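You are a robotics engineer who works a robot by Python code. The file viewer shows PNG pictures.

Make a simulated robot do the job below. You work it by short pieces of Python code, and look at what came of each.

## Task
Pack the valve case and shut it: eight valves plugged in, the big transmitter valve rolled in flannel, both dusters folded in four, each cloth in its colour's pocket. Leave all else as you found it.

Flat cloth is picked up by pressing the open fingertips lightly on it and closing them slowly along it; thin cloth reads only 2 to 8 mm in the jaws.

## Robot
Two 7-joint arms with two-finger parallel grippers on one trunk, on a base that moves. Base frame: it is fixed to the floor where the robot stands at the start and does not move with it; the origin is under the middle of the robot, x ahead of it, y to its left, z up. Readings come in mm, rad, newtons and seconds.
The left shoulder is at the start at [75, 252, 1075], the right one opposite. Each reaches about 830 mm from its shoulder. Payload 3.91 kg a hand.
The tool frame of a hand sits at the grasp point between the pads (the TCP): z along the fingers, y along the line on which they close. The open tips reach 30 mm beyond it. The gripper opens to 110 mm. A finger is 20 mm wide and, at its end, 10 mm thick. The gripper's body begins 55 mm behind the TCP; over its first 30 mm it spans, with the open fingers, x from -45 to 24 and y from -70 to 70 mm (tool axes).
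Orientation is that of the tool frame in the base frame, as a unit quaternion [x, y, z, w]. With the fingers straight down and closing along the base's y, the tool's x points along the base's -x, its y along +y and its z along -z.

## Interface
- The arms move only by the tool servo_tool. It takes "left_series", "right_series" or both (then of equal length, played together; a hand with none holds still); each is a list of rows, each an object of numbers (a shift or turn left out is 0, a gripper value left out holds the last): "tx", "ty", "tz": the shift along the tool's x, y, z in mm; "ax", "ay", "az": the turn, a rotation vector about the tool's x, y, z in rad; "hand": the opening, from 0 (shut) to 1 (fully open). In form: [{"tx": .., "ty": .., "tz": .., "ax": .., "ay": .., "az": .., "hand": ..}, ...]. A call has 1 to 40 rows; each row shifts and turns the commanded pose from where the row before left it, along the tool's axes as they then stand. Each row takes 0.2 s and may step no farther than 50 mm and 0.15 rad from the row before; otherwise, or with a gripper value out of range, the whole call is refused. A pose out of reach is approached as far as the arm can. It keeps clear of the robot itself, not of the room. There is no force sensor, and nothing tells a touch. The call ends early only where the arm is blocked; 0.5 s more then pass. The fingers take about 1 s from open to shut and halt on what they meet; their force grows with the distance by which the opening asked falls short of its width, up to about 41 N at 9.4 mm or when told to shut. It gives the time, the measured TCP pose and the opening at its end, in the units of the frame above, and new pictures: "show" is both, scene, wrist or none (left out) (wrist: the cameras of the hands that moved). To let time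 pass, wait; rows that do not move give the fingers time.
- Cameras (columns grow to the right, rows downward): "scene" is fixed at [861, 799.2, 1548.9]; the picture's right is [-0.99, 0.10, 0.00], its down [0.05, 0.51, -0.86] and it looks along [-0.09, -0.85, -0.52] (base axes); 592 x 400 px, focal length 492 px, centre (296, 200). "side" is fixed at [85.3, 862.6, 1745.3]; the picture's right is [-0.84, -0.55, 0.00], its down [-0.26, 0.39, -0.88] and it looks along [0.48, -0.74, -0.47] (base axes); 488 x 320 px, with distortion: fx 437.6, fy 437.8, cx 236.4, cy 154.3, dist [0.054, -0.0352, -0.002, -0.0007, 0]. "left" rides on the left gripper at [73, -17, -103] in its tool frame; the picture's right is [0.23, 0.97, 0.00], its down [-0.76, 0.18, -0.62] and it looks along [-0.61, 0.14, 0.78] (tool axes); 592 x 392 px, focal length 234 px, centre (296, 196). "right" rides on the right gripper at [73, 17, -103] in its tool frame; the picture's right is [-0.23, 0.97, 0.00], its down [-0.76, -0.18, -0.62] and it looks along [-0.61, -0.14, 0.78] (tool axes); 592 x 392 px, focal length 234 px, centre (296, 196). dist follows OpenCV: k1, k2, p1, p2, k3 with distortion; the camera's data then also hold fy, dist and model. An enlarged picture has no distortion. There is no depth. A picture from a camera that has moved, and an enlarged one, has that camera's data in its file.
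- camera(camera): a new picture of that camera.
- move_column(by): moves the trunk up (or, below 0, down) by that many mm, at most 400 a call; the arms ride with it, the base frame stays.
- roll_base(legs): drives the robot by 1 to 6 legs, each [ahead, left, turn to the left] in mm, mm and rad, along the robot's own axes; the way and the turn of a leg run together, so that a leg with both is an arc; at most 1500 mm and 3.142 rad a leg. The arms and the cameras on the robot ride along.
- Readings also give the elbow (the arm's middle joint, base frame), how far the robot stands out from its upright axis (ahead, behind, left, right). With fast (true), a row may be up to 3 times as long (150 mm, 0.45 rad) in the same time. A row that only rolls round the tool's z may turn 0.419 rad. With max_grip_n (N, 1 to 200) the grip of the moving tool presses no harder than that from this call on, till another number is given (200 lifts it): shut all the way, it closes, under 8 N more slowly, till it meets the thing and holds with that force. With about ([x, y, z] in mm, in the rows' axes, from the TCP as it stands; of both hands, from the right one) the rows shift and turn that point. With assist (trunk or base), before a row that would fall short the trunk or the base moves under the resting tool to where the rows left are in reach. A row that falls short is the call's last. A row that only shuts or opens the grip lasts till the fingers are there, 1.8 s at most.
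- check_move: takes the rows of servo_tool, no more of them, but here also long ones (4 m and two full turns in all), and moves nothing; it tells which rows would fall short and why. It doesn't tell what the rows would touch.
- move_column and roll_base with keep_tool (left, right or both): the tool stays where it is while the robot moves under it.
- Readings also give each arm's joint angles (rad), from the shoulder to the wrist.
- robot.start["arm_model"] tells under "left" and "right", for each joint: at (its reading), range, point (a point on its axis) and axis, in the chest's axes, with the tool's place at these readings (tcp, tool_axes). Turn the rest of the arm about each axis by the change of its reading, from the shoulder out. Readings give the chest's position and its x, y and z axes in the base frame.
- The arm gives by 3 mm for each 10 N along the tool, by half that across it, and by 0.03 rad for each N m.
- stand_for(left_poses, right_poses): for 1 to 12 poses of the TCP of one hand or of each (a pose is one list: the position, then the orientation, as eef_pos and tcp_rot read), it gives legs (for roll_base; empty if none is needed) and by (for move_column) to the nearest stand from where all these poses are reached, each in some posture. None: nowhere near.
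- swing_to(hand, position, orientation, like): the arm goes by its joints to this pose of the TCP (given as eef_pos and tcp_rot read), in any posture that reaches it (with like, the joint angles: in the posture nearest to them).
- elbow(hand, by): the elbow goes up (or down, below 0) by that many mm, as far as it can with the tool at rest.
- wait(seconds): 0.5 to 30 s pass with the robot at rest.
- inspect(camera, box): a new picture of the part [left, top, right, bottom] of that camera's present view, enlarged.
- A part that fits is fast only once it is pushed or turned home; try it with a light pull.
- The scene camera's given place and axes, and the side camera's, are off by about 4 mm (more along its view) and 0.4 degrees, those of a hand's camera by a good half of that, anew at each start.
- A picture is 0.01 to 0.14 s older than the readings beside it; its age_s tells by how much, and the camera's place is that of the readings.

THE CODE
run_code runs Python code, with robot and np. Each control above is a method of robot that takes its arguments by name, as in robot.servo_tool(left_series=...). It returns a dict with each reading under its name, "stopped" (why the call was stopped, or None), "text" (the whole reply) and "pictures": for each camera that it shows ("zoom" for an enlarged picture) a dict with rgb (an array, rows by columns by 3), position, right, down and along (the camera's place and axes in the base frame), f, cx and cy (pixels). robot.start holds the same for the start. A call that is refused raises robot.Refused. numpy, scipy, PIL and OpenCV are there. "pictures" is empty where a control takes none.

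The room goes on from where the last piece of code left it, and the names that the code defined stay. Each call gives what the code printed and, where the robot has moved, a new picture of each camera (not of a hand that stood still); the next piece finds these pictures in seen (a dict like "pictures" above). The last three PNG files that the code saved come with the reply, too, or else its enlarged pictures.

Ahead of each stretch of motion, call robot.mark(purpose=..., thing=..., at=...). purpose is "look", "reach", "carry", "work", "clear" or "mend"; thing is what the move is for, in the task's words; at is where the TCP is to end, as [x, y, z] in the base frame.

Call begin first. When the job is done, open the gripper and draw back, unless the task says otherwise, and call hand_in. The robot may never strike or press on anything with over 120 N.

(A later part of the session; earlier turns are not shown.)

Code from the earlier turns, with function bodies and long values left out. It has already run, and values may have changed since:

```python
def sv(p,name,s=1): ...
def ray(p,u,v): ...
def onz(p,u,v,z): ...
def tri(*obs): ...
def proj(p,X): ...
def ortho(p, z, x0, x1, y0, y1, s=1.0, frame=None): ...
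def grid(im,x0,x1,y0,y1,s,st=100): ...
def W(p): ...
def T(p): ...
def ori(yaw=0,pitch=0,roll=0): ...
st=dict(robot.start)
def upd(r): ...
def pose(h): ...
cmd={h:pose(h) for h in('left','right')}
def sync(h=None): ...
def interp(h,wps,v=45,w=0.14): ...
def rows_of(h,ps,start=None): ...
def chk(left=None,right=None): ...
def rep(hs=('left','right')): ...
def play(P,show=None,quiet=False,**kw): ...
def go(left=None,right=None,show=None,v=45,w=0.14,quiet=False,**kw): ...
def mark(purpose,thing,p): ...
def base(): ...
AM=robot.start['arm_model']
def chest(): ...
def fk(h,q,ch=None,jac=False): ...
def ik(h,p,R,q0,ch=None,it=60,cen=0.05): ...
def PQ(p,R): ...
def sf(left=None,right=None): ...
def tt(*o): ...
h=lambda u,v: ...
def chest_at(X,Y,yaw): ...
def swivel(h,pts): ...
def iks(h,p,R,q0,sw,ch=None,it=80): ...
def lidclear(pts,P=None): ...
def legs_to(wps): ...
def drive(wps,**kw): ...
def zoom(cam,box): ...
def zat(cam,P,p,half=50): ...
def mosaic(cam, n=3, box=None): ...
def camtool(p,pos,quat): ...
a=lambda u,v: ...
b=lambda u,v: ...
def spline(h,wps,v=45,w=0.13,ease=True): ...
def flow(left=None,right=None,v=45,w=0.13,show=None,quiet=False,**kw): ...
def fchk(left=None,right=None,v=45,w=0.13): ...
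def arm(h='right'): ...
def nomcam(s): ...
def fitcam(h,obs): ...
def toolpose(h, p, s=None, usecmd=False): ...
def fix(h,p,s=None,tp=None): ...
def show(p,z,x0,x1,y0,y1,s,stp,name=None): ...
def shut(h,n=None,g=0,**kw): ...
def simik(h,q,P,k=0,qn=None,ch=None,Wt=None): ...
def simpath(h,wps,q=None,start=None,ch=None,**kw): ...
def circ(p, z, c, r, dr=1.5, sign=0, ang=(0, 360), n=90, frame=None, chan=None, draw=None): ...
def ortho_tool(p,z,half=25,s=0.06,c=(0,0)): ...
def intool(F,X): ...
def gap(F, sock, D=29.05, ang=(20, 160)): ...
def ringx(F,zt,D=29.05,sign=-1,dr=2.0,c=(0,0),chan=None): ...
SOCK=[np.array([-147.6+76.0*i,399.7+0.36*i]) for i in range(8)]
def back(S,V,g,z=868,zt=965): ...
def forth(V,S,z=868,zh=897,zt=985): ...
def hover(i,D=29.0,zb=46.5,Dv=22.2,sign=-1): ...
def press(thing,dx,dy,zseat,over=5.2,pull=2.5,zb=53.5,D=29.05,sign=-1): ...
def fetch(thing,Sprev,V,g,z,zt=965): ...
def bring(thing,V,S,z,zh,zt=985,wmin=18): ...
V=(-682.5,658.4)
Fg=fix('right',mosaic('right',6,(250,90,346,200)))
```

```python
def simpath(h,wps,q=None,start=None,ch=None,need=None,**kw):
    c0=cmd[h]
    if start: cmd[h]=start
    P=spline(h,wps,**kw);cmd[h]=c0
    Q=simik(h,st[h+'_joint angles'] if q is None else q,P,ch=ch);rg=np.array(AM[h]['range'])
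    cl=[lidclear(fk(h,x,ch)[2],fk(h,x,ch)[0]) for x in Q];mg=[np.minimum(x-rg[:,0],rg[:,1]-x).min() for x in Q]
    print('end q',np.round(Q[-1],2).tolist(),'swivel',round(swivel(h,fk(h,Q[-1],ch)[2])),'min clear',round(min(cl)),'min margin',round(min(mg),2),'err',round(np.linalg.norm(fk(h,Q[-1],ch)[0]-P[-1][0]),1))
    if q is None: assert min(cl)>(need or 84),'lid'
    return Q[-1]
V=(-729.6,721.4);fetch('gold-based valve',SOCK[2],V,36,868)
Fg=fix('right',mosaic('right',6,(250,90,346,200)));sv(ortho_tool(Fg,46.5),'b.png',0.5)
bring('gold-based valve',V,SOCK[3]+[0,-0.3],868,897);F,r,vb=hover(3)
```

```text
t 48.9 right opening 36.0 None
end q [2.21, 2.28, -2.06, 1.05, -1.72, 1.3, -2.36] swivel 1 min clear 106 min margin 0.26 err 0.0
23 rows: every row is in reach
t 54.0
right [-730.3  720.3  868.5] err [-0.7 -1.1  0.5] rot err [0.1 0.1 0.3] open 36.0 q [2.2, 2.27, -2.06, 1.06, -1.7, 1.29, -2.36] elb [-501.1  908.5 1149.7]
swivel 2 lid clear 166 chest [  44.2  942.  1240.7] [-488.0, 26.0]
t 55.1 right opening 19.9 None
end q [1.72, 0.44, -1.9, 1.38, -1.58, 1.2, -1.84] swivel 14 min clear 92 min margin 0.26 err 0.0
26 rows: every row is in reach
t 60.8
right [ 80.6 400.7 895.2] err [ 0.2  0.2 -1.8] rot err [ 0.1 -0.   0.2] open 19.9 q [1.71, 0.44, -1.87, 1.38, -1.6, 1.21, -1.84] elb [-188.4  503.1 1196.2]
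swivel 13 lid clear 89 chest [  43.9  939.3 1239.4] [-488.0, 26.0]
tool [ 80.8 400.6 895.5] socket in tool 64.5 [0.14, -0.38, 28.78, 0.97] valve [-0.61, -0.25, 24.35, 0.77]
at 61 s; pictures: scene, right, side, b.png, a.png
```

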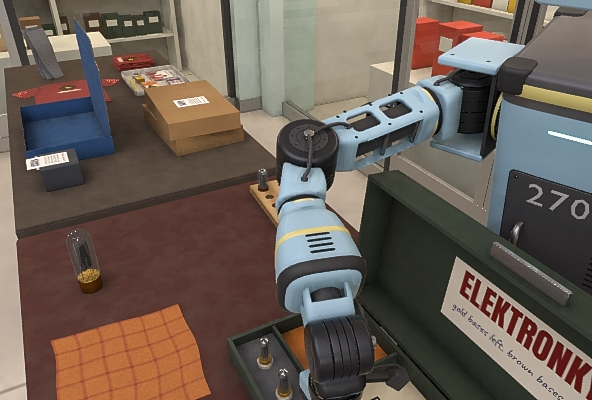

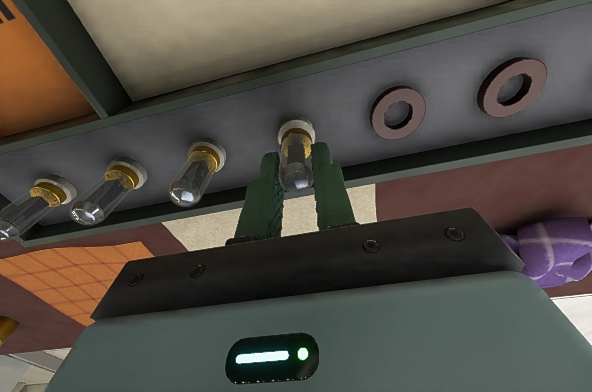

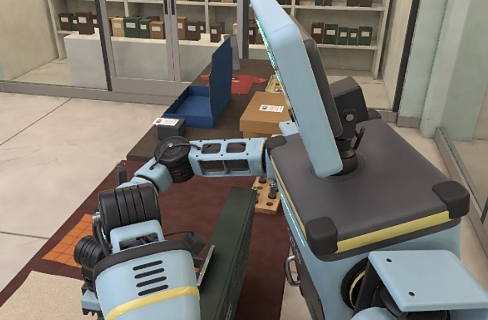

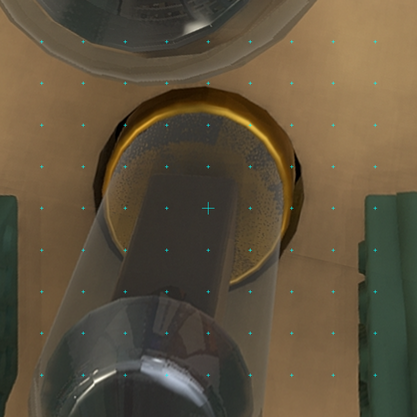

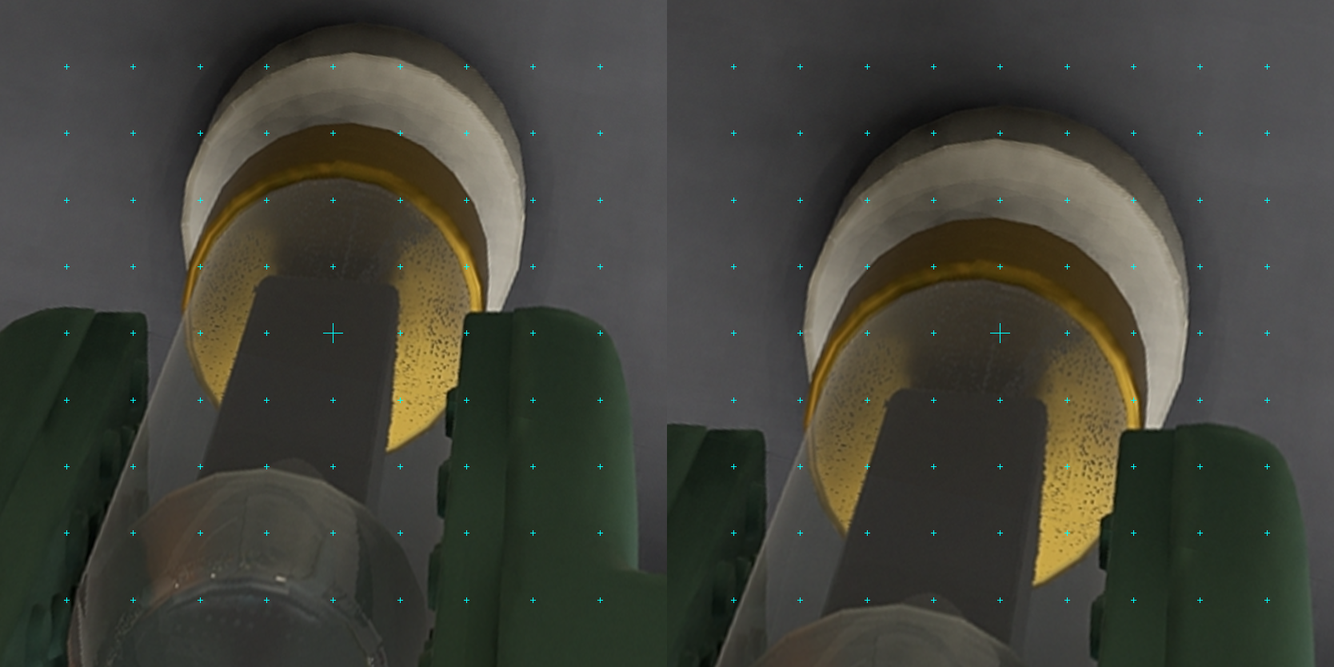

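```python
F=press('gold-based valve',-1.75,-0.25,884.5)
Fm=fix('right',mosaic('right',6,(350,50,570,150)))
for i in (4,5): print(circ(Fm,831,SOCK[i],18.4,2,0),circ(Fm,831,SOCK[i],10.4,1.5,0))
```

```text
t 62.9
right [ 80.  399.1 884.6] err [-0.1  0.3 -2.4] rot err [0.1 0.1 0.2] open 19.9 q [1.69, 0.43, -1.87, 1.35, -1.6, 1.2, -1.85] elb [-185.5  502.7 1185.5]
tool [ 80.1 398.9 884.8] ring ([1.79, 0.07, 28.99, 0.93], 16.29)
[155.66, 401.28, 36.47, 0.76] [155.51, 401.5, 20.64, 0.57]
[231.45, 401.68, 36.71, 0.82] [231.57, 401.68, 20.76, 0.61]
at 63 s; pictures: scene, right, side, a.png
```

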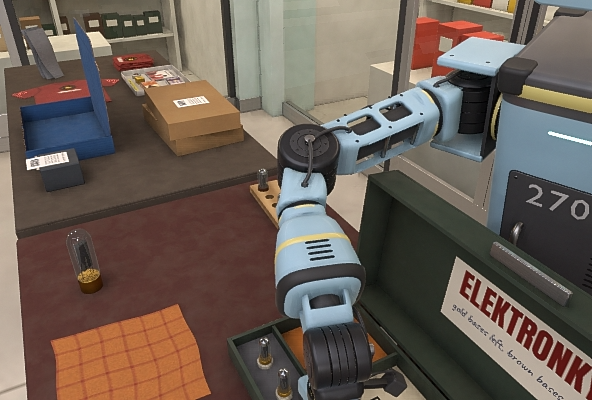

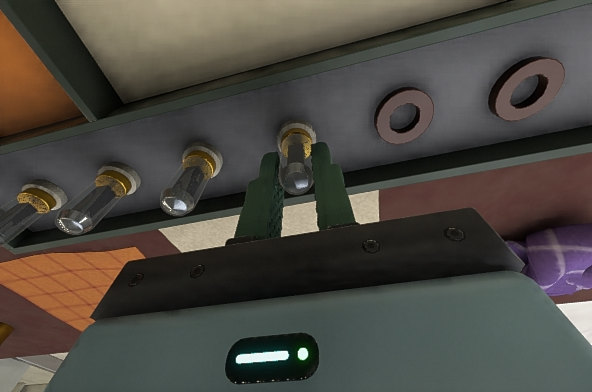

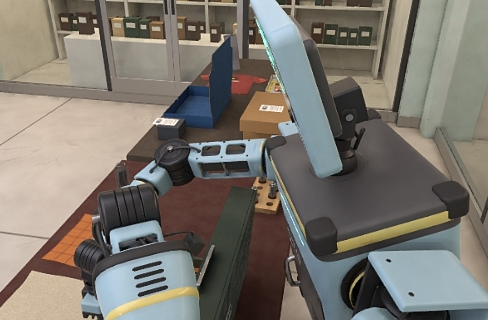

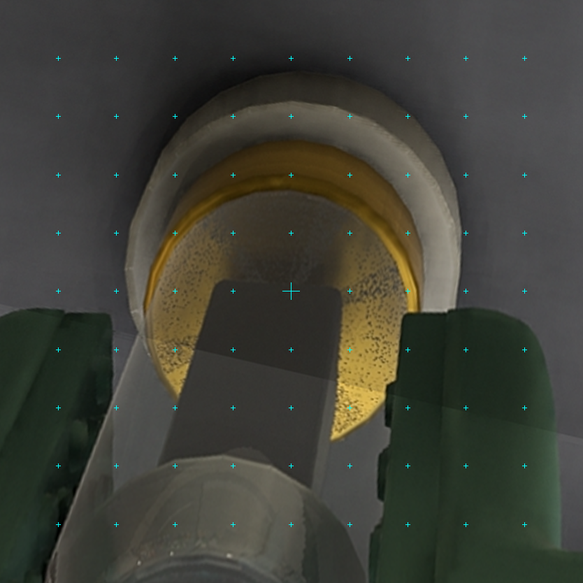

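```python
SOCK[4:]=[np.array([156+76.0*i,401.2+0.36*i]) for i in range(4)]
BR=[(-733.3,661.4),(-679.6,718.6),(-629.4,715.6),(-582.8,652.4)]
def back(S,V,g,z=868,zt=965):
    w=[dict(p=[S[0],S[1],zt-30],g=g),dict(p=[S[0]-50,S[1]+45,zt])]
    if S[0]>100: w+=[dict(p=[-130,470,zt+5],R=ori(172))]
    return w+[dict(p=[-400,520,zt+5],R=ori(145)),dict(p=[V[0]+15,V[1]-15,z+85],R=ori(94)),dict(p=[V[0],V[1],z+50],R=ori(90)),dict(p=[V[0],V[1],z],v=30)]
def forth(V,S,z=868,zh=897,zt=985):
    w=[dict(p=[V[0],V[1],z+25],v=22),dict(p=[V[0],V[1],z+70]),dict(p=[V[0]+15,V[1]-15,zt-10],R=ori(94)),dict(p=[-400,520,zt],R=ori(145))]
    if S[0]>100: w+=[dict(p=[-130,470,zt],R=ori(172))]
    return w+[dict(p=[S[0]-35,S[1]+40,zt-10],R=ori(178)),dict(p=[S[0],S[1],zh+30],R=ori(180)),dict(p=[S[0],S[1],zh],v=22)]
b0=base()
for sw in (22,28,34):
    q,*_,pts=iks('right',cmd['right'][0],ori(180),st['right_joint angles'],sw);print('sw',sw,np.round(q,2).tolist(),pts[3]-T(st['right_elbow']))
    S0_=SOCK[3];db=0
    for k,(V,dbn) in enumerate(zip(BR,(0,130,130,225))):
        ch=chest_at(b0[0]+db,b0[1],b0[2])
        q=simpath('right',back(S0_,V,44,878,985),q,(np.array([S0_[0],S0_[1],890.]),ori(180)),ch)
        S=SOCK[4+k];Sx=S-[dbn-db,0]
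        q=simpath('right',forth(V,Sx,878,893,1000),q,(np.array([V[0],V[1],878.]),ori(90)),ch)
        db=dbn;ch=chest_at(b0[0]+db,b0[1],b0[2]);print('   at socket',lidclear(fk('right',q,ch)[2]).round());S0_=S
```

```text
sw 22 [1.79, 0.4, -2.05, 1.37, -1.48, 1.1, -1.84] [ 9.1 -1.8 29.6]
end q [2.44, 2.18, -2.04, 0.94, -1.89, 1.42, -2.35] swivel -12 min clear 112 min margin 0.33 err 0.0
end q [1.78, 0.18, -2.04, 1.13, -1.39, 1.13, -1.87] swivel 23 min clear 98 min margin 0.31 err 0.0
   at socket 98.0
end q [2.39, 2.47, -1.9, 1.37, -2.01, 1.53, -2.24] swivel -18 min clear 106 min margin 0.09 err 0.0
end q [1.85, 0.32, -2.14, 1.33, -1.38, 1.05, -1.84] swivel 28 min clear 113 min margin 0.09 err 0.0
   at socket 113.0
end q [2.53, 2.25, -1.86, 0.84, -2.09, 1.5, -2.54] swivel -26 min clear 97 min margin 0.17 err 0.0
end q [1.81, 0.08, -2.14, 1.04, -1.26, 1.09, -1.91] swivel 29 min clear 94 min margin 0.1 err 0.0
   at socket 94.0
end q [2.65, 2.28, -1.94, 1.07, -2.17, 1.58, -2.33] swivel -30 min clear 93 min margin 0.02 err 0.0
end q [1.85, 0.12, -2.2, 1.13, -1.23, 1.04, -1.89] swivel 33 min clear 96 min margin 0.0 err 0.0
   at socket 88.0
sw 28 [1.85, 0.37, -2.15, 1.37, -1.4, 1.03, -1.85] [18.4 -2.  45.8]
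end q [2.56, 2.22, -1.98, 0.94, -2.05, 1.5, -2.38] swivel -23 min clear 119 min margin 0.14 err 0.0
end q [1.84, 0.14, -2.17, 1.13, -1.26, 1.05, -1.89] swivel 31 min clear 110 min margin 0.06 err 0.0
   at socket 110.0
end q [2.53, 2.51, -1.83, 1.37, -2.16, 1.64, -2.3] swivel -29 min clear 116 min margin 0.0 err 0.0
end q [1.91, 0.28, -2.24, 1.33, -1.28, 0.98, -1.86] swivel 34 min clear 119 min margin 0.0 err 0.0
   at socket 119.0
end q [2.6, 2.26, -1.81, 0.84, -2.2, 1.54, -2.57] swivel -33 min clear 92 min margin 0.0 err 0.0
end q [1.83, 0.07, -2.18, 1.04, -1.21, 1.06, -1.92] swivel 32 min clear 95 min margin 0.0 err 0.0
   at socket 95.0
end q [2.66, 2.28, -1.94, 1.07, -2.17, 1.59, -2.34] swivel -31 min clear 92 min margin 0.0 err 0.0
end q [1.85, 0.12, -2.2, 1.13, -1.23, 1.04, -1.89] swivel 33 min clear 96 min margin 0.0 err 0.0
   at socket 88.0
sw 34 [1.91, 0.33, -2.25, 1.37, -1.31, 0.96, -1.87] [29.1 -1.  61.1]
end q [2.63, 2.23, -1.94, 0.94, -2.13, 1.54, -2.41] swivel -28 min clear 124 min margin 0.0 err 0.0
end q [1.85, 0.13, -2.2, 1.13, -1.23, 1.04, -1.9] swivel 33 min clear 112 min margin 0.0 err 0.0
   at socket 112.0
end q [2.53, 2.51, -1.83, 1.37, -2.16, 1.64, -2.3] swivel -29 min clear 118 min margin 0.0 err 0.0
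end q [1.91, 0.28, -2.24, 1.33, -1.28, 0.98, -1.86] swivel 34 min clear 119 min margin 0.0 err 0.0
   at socket 119.0
end q [2.6, 2.26, -1.81, 0.84, -2.2, 1.54, -2.57] swivel -33 min clear 92 min margin 0.0 err 0.0
end q [1.83, 0.07, -2.18, 1.04, -1.21, 1.06, -1.92] swivel 32 min clear 95 min margin 0.0 err 0.0
   at socket 95.0
end q [2.66, 2.28, -1.94, 1.07, -2.17, 1.59, -2.34] swivel -31 min clear 92 min margin 0.0 err 0.0
end q [1.85, 0.12, -2.2, 1.13, -1.23, 1.04, -1.89] swivel 33 min clear 96 min margin 0.0 err 0.0
   at socket 88.0
at 63 s; pictures: none, as the robot has not moved
```

```python
p=cmd['right'][0];mark('clear','gold-based valve',[p[0],p[1],955]);shut('right',g=46)
V=BR[0];mark('reach','brown-based valve',[V[0],V[1],878])
r=upd(robot.elbow(hand='right',by=35));arm()
wp=back(p,V,46,878,975);simpath('right',wp)
assert fchk(right=wp);flow(right=wp);arm()
Fg=fix('right',mosaic('right',6,(240,90,356,230)));sv(np.hstack([ortho_tool(Fg,50,30,0.08),ortho_tool(Fg,58,30,0.08)]),'b.png',0.8)
print(Fg['tool'][0],circ(Fg,58.5,(0,0),17.2,2,0,ang=(-100,100),frame=Fg['tool']))
```

```text
t 63.7 right opening 45.8 None
swivel 25 lid clear 107 chest [  42.5  941.9 1239.5] [-488.0, 26.0]
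end q [2.49, 2.19, -2.03, 0.95, -1.95, 1.45, -2.36] swivel -16 min clear 116 min margin 0.22 err 0.0
25 rows: every row is in reach
t 70.2
right [-733.5  660.6  879. ] err [-0.2 -0.8  1. ] rot err [0.  0.2 0. ] open 45.8 q [2.31, 2.14, -2.1, 0.96, -1.74, 1.34, -2.32] elb [-508.5  860.5 1141.7]
swivel -2 lid clear 157 chest [  44.4  940.3 1237.6] [-488.0, 26.0]
[-733.5  660.5  879.7] [0.94, -0.98, 34.26, 0.98]
at 70 s; pictures: scene, right, side, b.png
```

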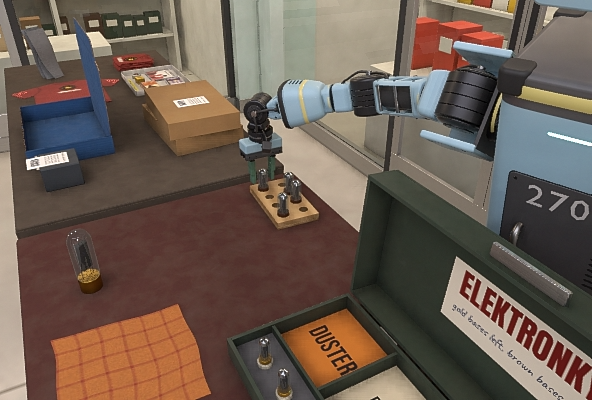

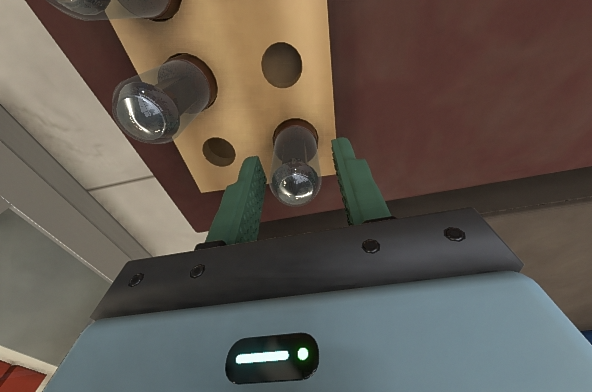

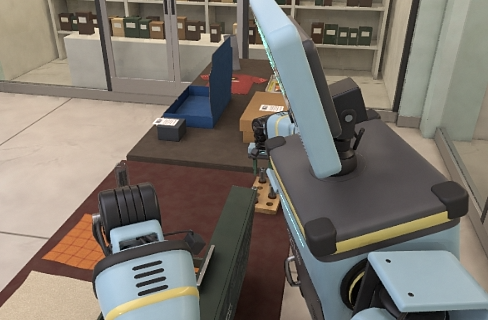

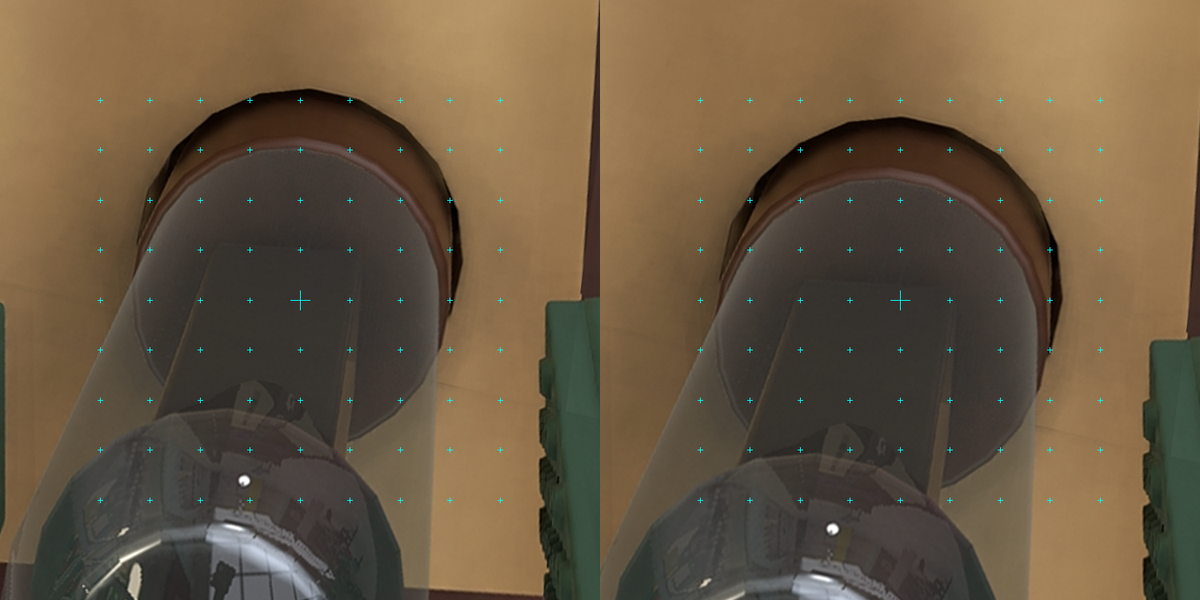

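```python
bring('brown-based valve',V,SOCK[4],878,909,1000,26)
def hoverB():
    F=fix('right',mosaic('right',6,(240,90,356,230)));zt=F['tool'][0][2]-831
    r=circ(F,zt,(0,0),18.4,2,0,ang=(-70,70),frame=F['tool'],chan=(1,0,-1))
    vb=circ(F,50.5,(0,0),14.8,2,0,ang=(60,300),frame=F['tool'])
    print('tool',F['tool'][0],'socket in tool',round(zt,1),r,'valve',vb)
    sv(np.clip(np.hstack([ortho_tool(F,50.5,30,0.08),ortho_tool(F,zt,30,0.08)])*1.6,0,255).astype(np.uint8),'a.png',1);return F
FB=hoverB()
```

```text
t 71.6 right opening 29.0 None
end q [1.74, 0.22, -1.9, 1.16, -1.5, 1.23, -1.85] swivel 15 min clear 92 min margin 0.35 err 0.0
27 rows: every row is in reach
t 77.4
right [155.9 400.1 907.8] err [-0.1 -1.1 -1.2] rot err [0.1 0.1 0.2] open 29.3 q [1.72, 0.21, -1.89, 1.13, -1.5, 1.24, -1.87] elb [-112.   512.9 1197.9]
swivel 14 lid clear 91 chest [  43.3  941.5 1240.7] [-488.0, 26.0]
tool [155.9 400.1 908.4] socket in tool 77.4 [0.07, 1.16, 37.79, 0.99] valve [-0.65, -0.8, 30.43, 0.5]
at 77 s; pictures: scene, right, side, a.png
```

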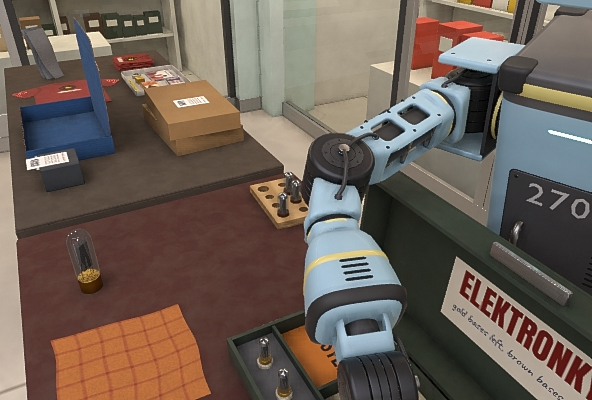

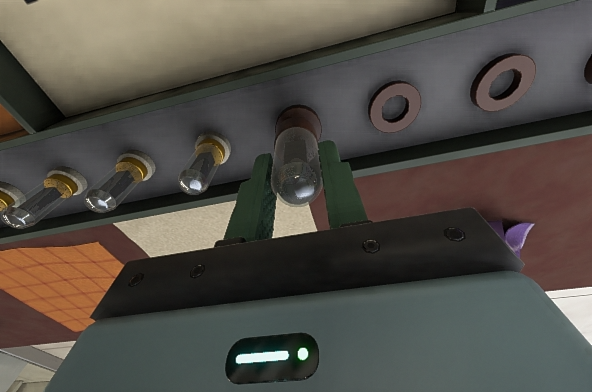

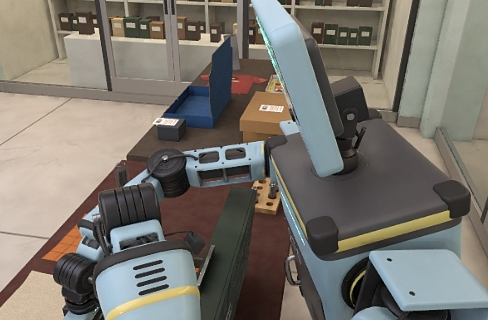

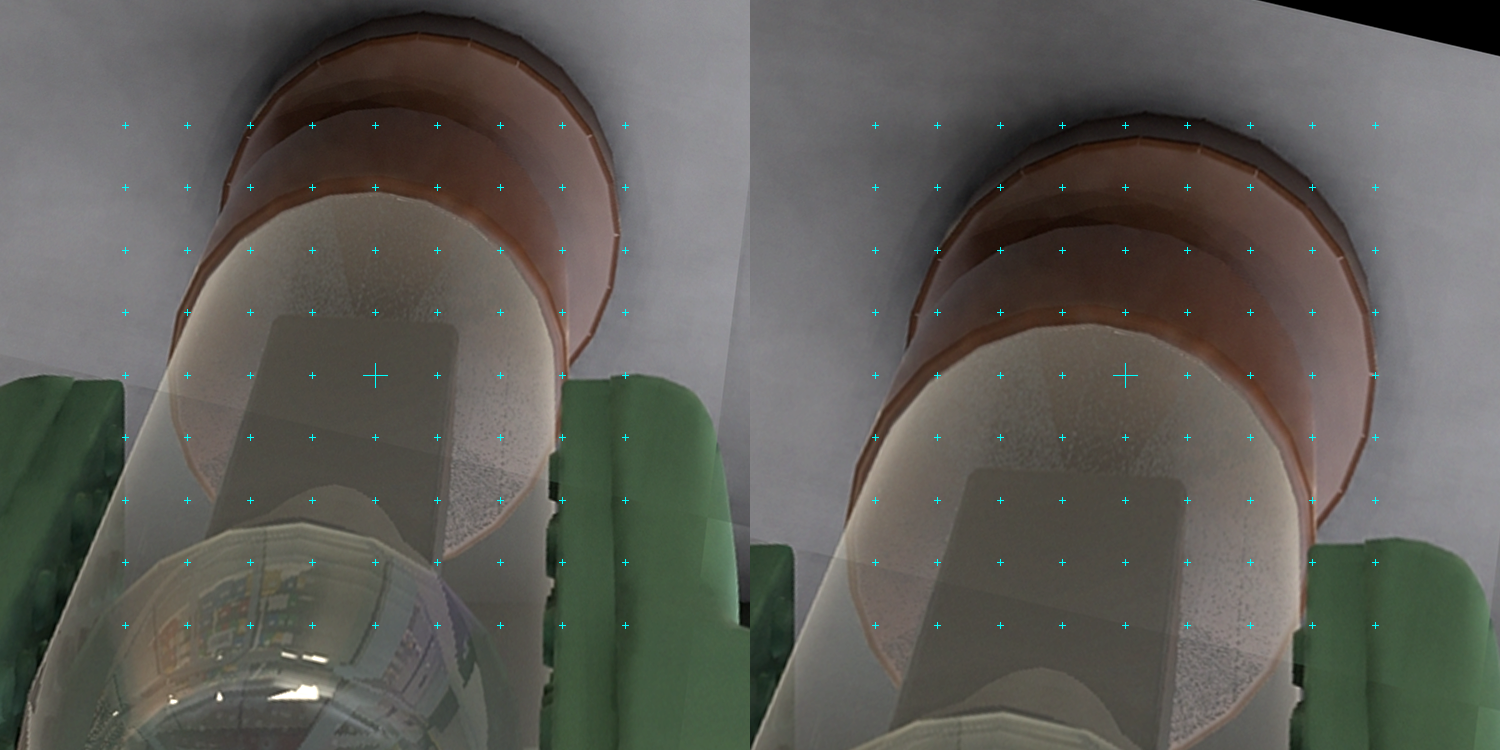

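```python
p=cmd['right'][0]+cmd['right'][1]@np.array([-1.0,1.1,0]);mark('work','brown-based valve',[p[0],p[1],894])
go(right=[dict(p=[p[0],p[1],906],n=1),dict(p=[p[0],p[1],897.5],n=3)])
if pose('right')[0][2]<900:
    go(right=[dict(p=[p[0],p[1],889],n=3),dict(n=1)])
F=fix('right',mosaic('right',6,(240,90,356,230)));print(F['tool'][0],ringx(F,63.4,37.5,0,3,chan=(1,0,-1)))
sv(np.clip(ortho_tool(F,63.4,30,0.08)*1.5,0,255).astype(np.uint8),'a.png');FBp=F
```

```text
t 78.5
right [158.  399.7 901.1] err [ 0.9 -0.5  3.6] rot err [0.2 0.2 0.1] open 29.3 q [1.7, 0.2, -1.89, 1.1, -1.51, 1.23, -1.88] elb [-104.7  518.3 1191.7]
[157.1 399.3 900.9] ([3.58, 0.04, 36.46, 0.99], 21.81)
at 79 s; pictures: scene, right, side, a.png
```

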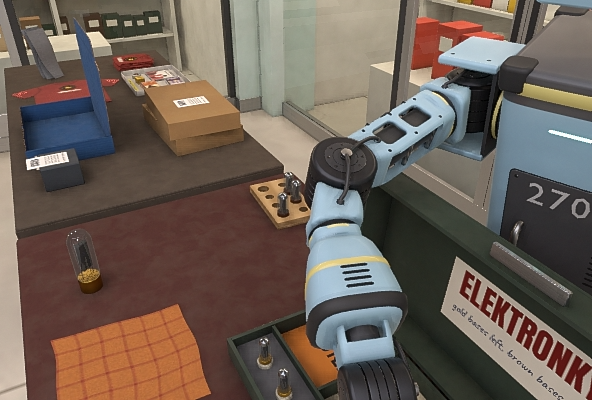

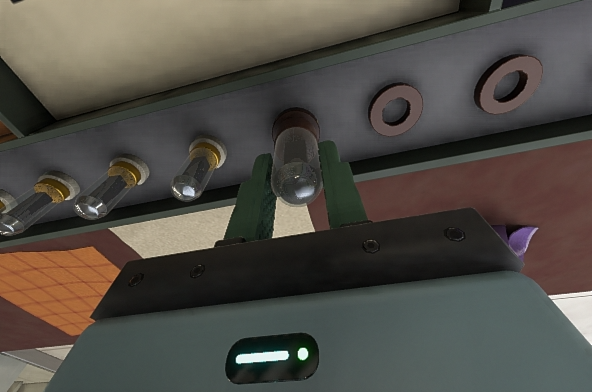

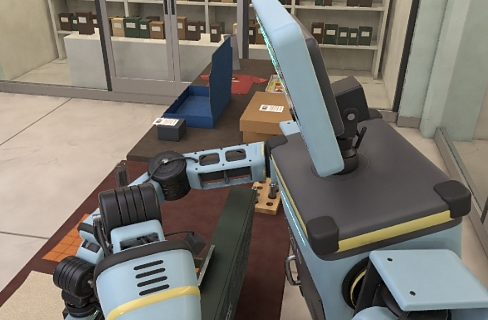

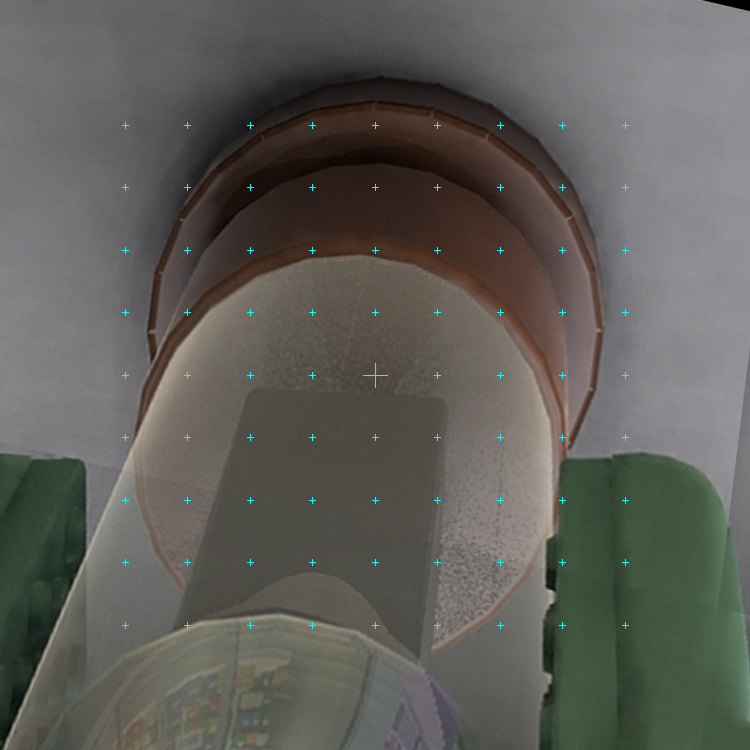

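```python
go(right=[dict(p=[p[0]-0.3,p[1],889],n=4),dict(n=1)])
F=fix('right',mosaic('right',6,(240,90,356,230)));print(F['tool'][0],ringx(F,63.4,37.5,0,3,chan=(1,0,-1)))
sv(np.clip(ortho_tool(F,63.4,30,0.08)*1.5,0,255).astype(np.uint8),'a.png');FBp=F
```

```text
t 79.6
right [157.7 398.7 894.7] err [ 0.9 -1.5  5.7] rot err [-0.  -0.1  0.1] open 29.3 q [1.7, 0.2, -1.89, 1.1, -1.51, 1.22, -1.88] elb [-105.8  515.1 1188.5]
[157.2 399.1 895.3] ([1.39, -0.37, 37.59, 1.0], 20.19)
at 80 s; pictures: scene, right, side, a.png
```

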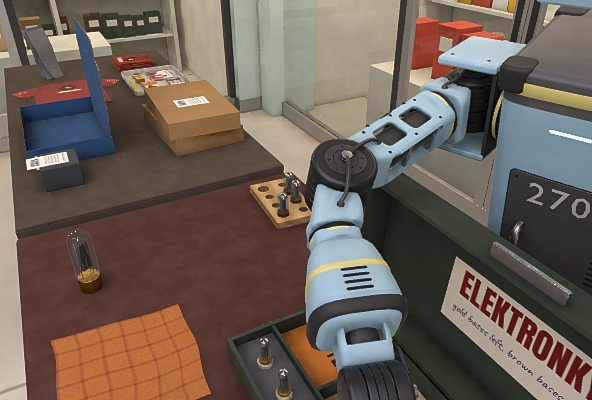

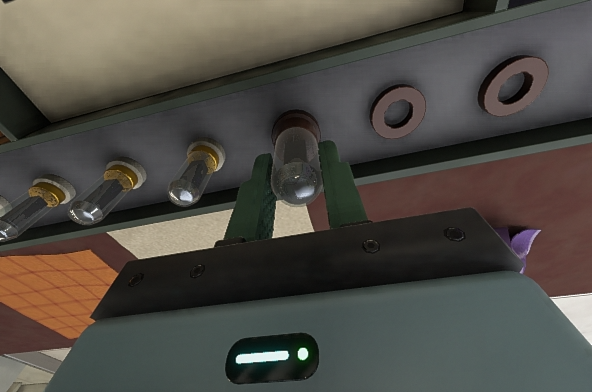

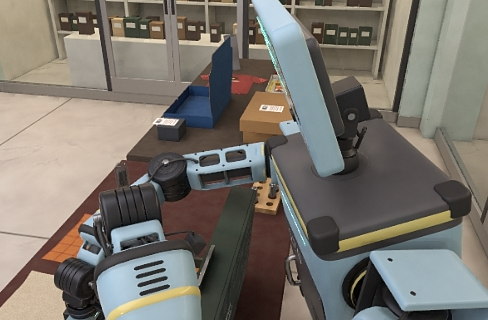

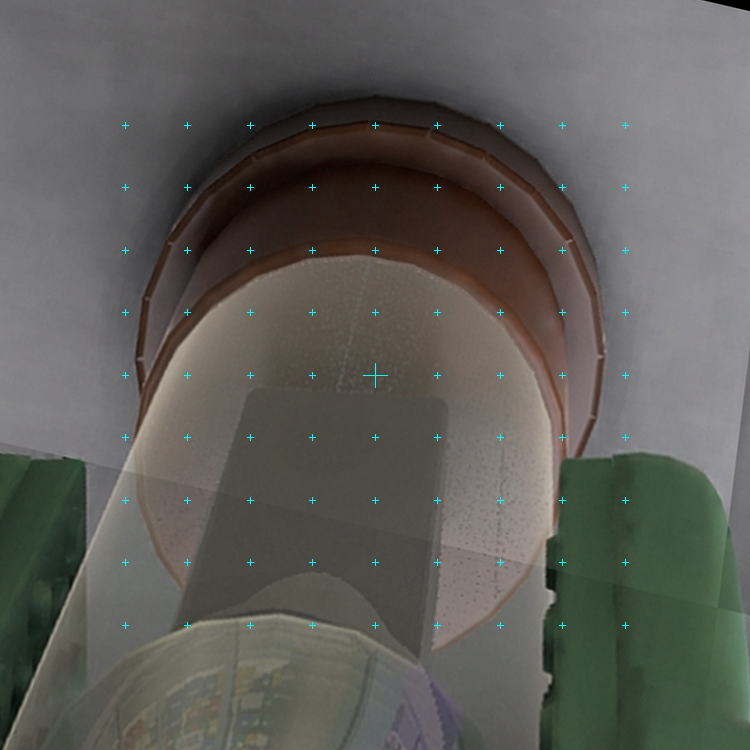

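```python
go(right=[dict(p=[p[0]-0.3,p[1],897.7],n=2),dict(n=1)])
F=fix('right',mosaic('right',6,(240,90,356,230)));rg_=ringx(F,63.4,37.5,0,3,chan=(1,0,-1));print(F['tool'][0],rg_)
assert abs(rg_[1]-20.19)<0.25
V=BR[1];fetch('brown-based valve',None,V,46,878,985)
Fg=fix('right',mosaic('right',6,(240,90,356,230)));sv(ortho_tool(Fg,47.5,30,0.1),'b.png',0.8)
print(Fg['tool'][0],circ(Fg,59.5,(0,0),17.2,2,0,ang=(-100,100),frame=Fg['tool']))
```

```text
t 80.5
right [157.4 398.5 894.8] err [ 0.6 -1.7 -2.9] rot err [ 0.1 -0.2  0.1] open 29.3 q [1.7, 0.2, -1.89, 1.11, -1.51, 1.22, -1.88] elb [-107.1  514.6 1190.1]
[157.2 398.5 895. ] ([1.43, -0.26, 37.55, 0.96], 20.2)
t 81.0 right opening 46.2 None
end q [2.19, 2.41, -1.99, 1.38, -1.83, 1.37, -2.17] swivel -3 min clear 94 min margin 0.15 err 0.0
26 rows: every row is in reach
t 86.6
right [-680.7  718.7  879.6] err [-1.1  0.1  1.6] rot err [0.3 0.1 0.1] open 46.2 q [2.18, 2.41, -1.99, 1.37, -1.82, 1.37, -2.17] elb [-484.6  950.  1142.9]
swivel -3 lid clear 165 chest [  41.9  941.8 1239. ] [-488.0, 26.0]
[-681.   718.7  879.8] [0.65, 0.59, 34.4, 0.9]
at 87 s; pictures: scene, right, side, b.png
```

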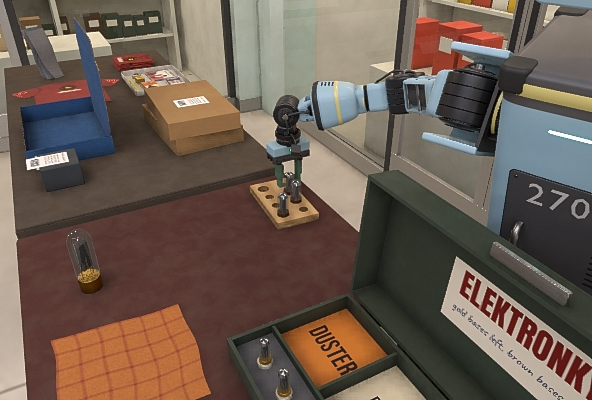

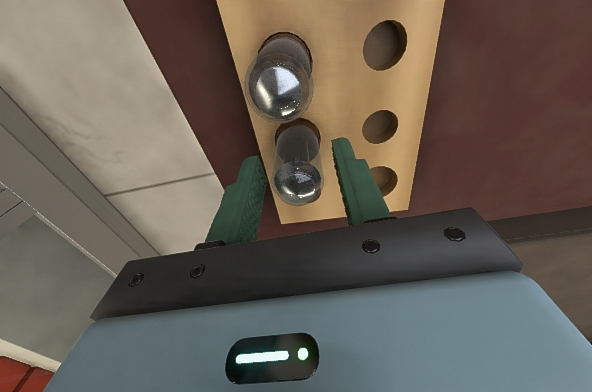

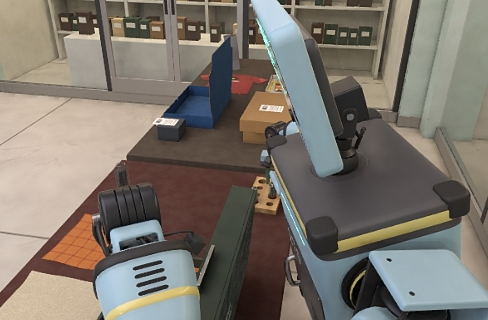

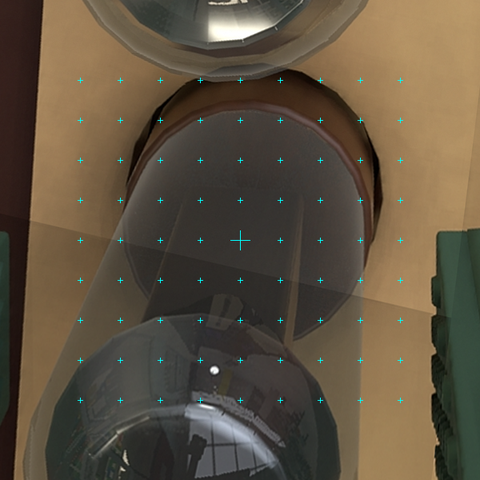

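```python
def carry_shift(V,S,db):
    shut('right',22);assert st['right_opening']>26
    wp=forth(V,S-[db,0],878,909,1000)[:-2];wp[-1]=dict(p=[S[0]-db-15,S[1]+25,995],R=ori(180))
    mark('carry','brown-based valve',[S[0],S[1],909]);simpath('right',wp)
    assert fchk(right=wp);flow(right=wp);arm()
    b=base();ch=chest_at(b[0]+db,b[1],b[2]);cl=lidclear(fk('right',st['right_joint angles'],ch)[2]);print('after shift',cl);assert cl>84
    drive([(b[0]+db,947,200)]);arm()
    for sw in (None,22,28,32):
        q=st['right_joint angles'] if sw is None else iks('right',*cmd['right'],st['right_joint angles'],sw)[0]
        print(sw,fk('right',q)[2][3][2].round(),end=' ');simpath('right',[dict(p=[S[0],S[1],940],R=ori(180)),dict(p=[S[0],S[1],895])],q)
carry_shift(V,SOCK[5],130)
```

```text
t 87.9 right opening 28.9 None
end q [1.91, 0.48, -1.87, 1.57, -1.47, 1.32, -1.73] swivel 14 min clear 123 min margin 0.15 err 0.0
23 rows: every row is in reach
t 93.0
right [ 86.2 425.3 995.8] err [-0.8 -1.2  0.8] rot err [ 0.1  0.1 -0.3] open 28.8 q [1.9, 0.48, -1.86, 1.56, -1.48, 1.34, -1.73] elb [-200.1  504.3 1255.5]
swivel 13 lid clear 122 chest [  41.9  941.9 1239. ] [-488.0, 26.0]
after shift 121.58122403727046
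t 95.1 base [ 169.6  950.3 -160.1] stopped None out [556.0, 280.0, 506.0, 455.0]
swivel 13 lid clear 121 chest [ 171.6  941.5 1238.3] [-488.0, 26.0]
None 1255.0 end q [1.72, 0.36, -1.91, 1.31, -1.55, 1.2, -1.84] swivel 15 min clear 90 min margin 0.66 err 0.0
22 1284.0 end q [1.81, 0.33, -2.05, 1.31, -1.43, 1.1, -1.85] swivel 23 min clear 105 min margin 0.51 err 0.0
28 1303.0 end q [1.86, 0.29, -2.16, 1.31, -1.35, 1.04, -1.86] swivel 29 min clear 114 min margin 0.41 err 0.0
32 1315.0 end q [1.89, 0.27, -2.22, 1.31, -1.29, 1.0, -1.87] swivel 33 min clear 118 min margin 0.35 err 0.0
at 95 s; pictures: scene, right, left, side
```

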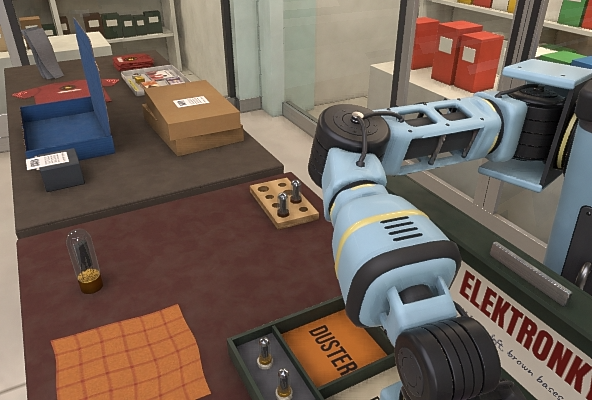

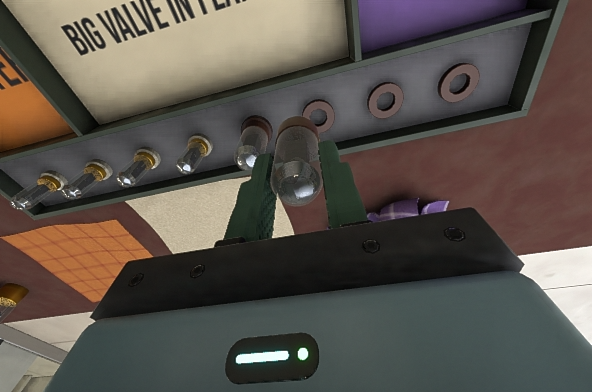

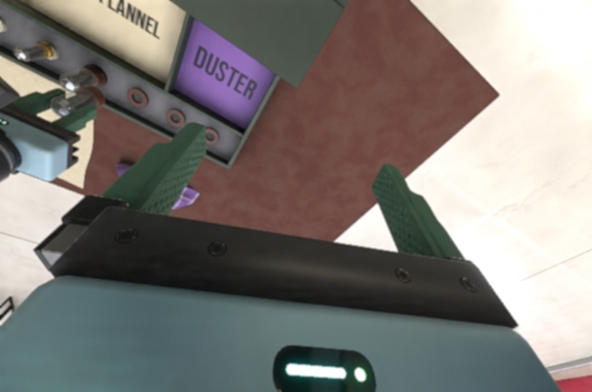

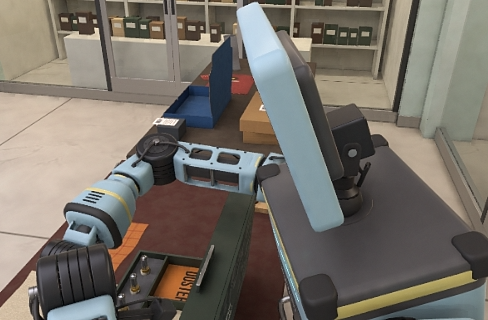

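```python
def hoverB():
    F=fix('right',mosaic('right',6,(240,90,356,230)));zt=F['tool'][0][2]-831
    r=circ(F,zt,(0,0),18.7,2.5,0,ang=(-70,70),frame=F['tool'],chan=(1,0,-1))
    vb=circ(F,47.5,(1,0),14.8,2,0,ang=(-60,60),frame=F['tool'],chan=(-1,1,1))
    print('tool',F['tool'][0],'socket in tool',round(zt,1),r,'edge',round(r[0]+r[2]/2,2),'valve',vb,'edge',round(vb[0]+vb[2]/2,2))
    sv(np.clip(np.hstack([ortho_tool(FB,63.4,25,0.09),ortho_tool(F,63.4,25,0.09)])*1.6,0,255).astype(np.uint8),'a.png',1);return F
vb=circ(FB,47.5,(1,0),14.8,2,0,ang=(-60,60),frame=FB['tool'],chan=(-1,1,1));print('first brown',vb,vb[0]+vb[2]/2)
S=SOCK[5]+[0.7,-1.2];wp=[dict(p=[S[0],S[1],940],R=ori(180)),dict(p=[S[0],S[1],909],v=22)]
flow(right=wp);arm();F=hoverB()
```

```text
first brown [0.3, -0.02, 31.01, 0.92] 15.805000000000001
t 96.4
right [230.8 400.4 909.7] err [-1.9  0.   0.7] rot err [ 0.2 -0.3 -0.1] open 28.8 q [1.74, 0.38, -1.88, 1.32, -1.55, 1.22, -1.84] elb [ -39.5  507.9 1201.4]
swivel 14 lid clear 95 chest [ 171.3  941.1 1239.6] [-488.0, 26.0]
tool [230.5 400.2 909.1] socket in tool 78.1 [1.15, 2.15, 37.66, 1.0] edge 19.98 valve [1.66, 0.5, 29.27, 0.96] edge 16.29
at 96 s; pictures: scene, right, side, a.png
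```

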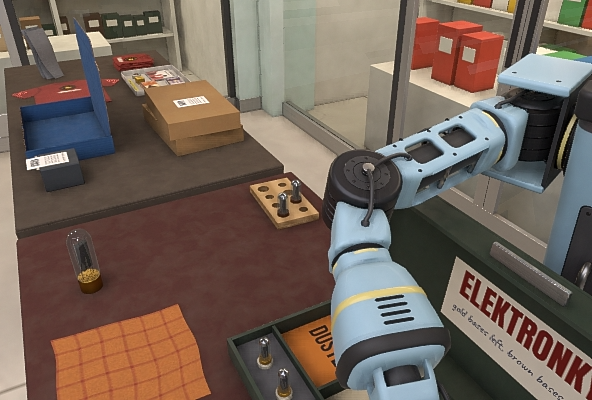

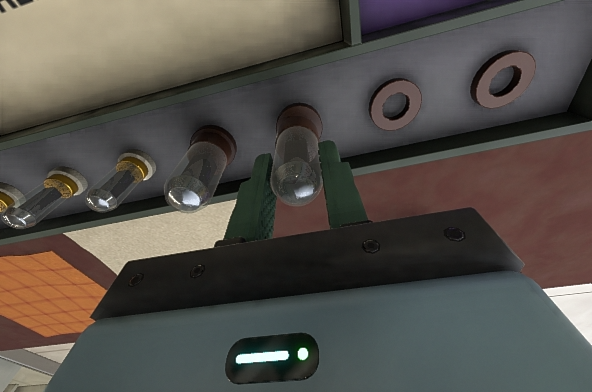

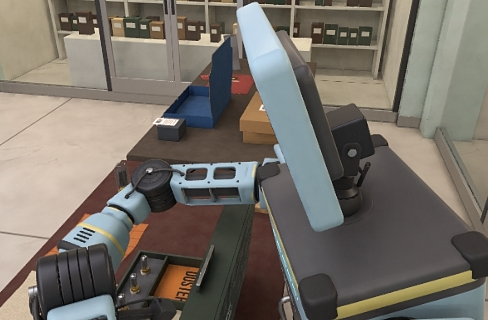

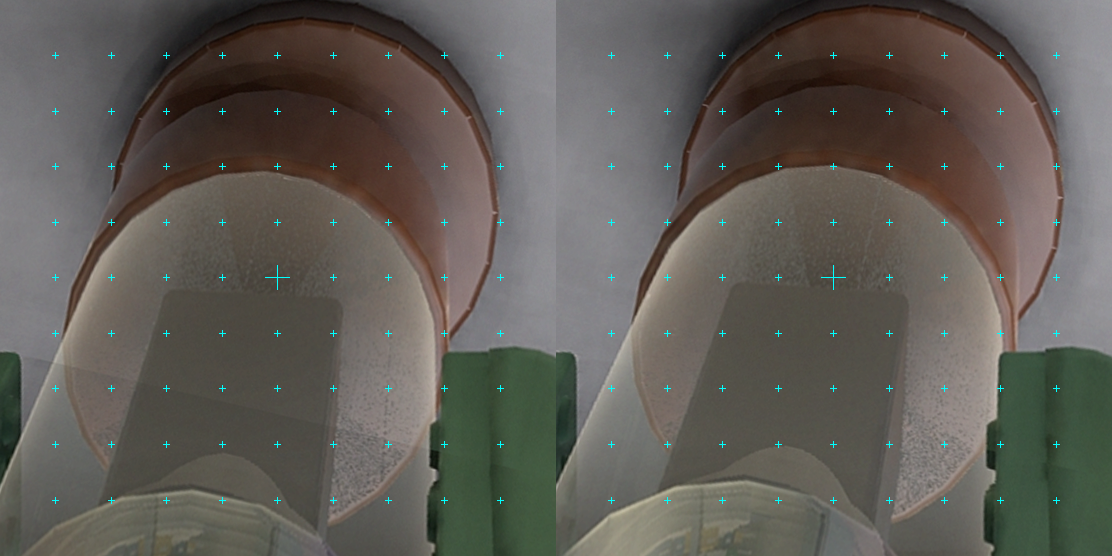

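```python
def pressB(dx,dy,zseat=895):
    p=cmd['right'][0]+cmd['right'][1]@np.array([dx,dy,0]);mark('work','brown-based valve',[p[0],p[1],zseat])
    go(right=[dict(p=[p[0],p[1],p[2]-2.5],n=1),dict(p=[p[0],p[1],zseat-6.3],n=6),dict(n=2),dict(p=[p[0],p[1],zseat+2.6],n=2),dict(n=1)])
    F=fix('right',mosaic('right',6,(240,90,356,230)));print('tool',F['tool'][0],'ring',ringx(F,63.4,37.5,0,3,c=(1,0),chan=(1,0,-1)))
    sv(np.clip(np.hstack([ortho_tool(FBp,63.4,25,0.09),ortho_tool(F,63.4,25,0.09)])*1.6,0,255).astype(np.uint8),'a.png',1);return F
F=pressB(-0.6,1.3,894.7)
```

```text
t 99.1
right [231.7 399.1 896. ] err [-2.3 -0.7 -1.3] rot err [ 0.  -0.4 -0.2] open 28.9 q [1.71, 0.37, -1.89, 1.3, -1.56, 1.2, -1.84] elb [ -40.   506.1 1193.8]
tool [231.6 399.2 895.7] ring ([1.62, 0.39, 37.6, 1.0], 20.42)
at 99 s; pictures: scene, right, side, a.png
```

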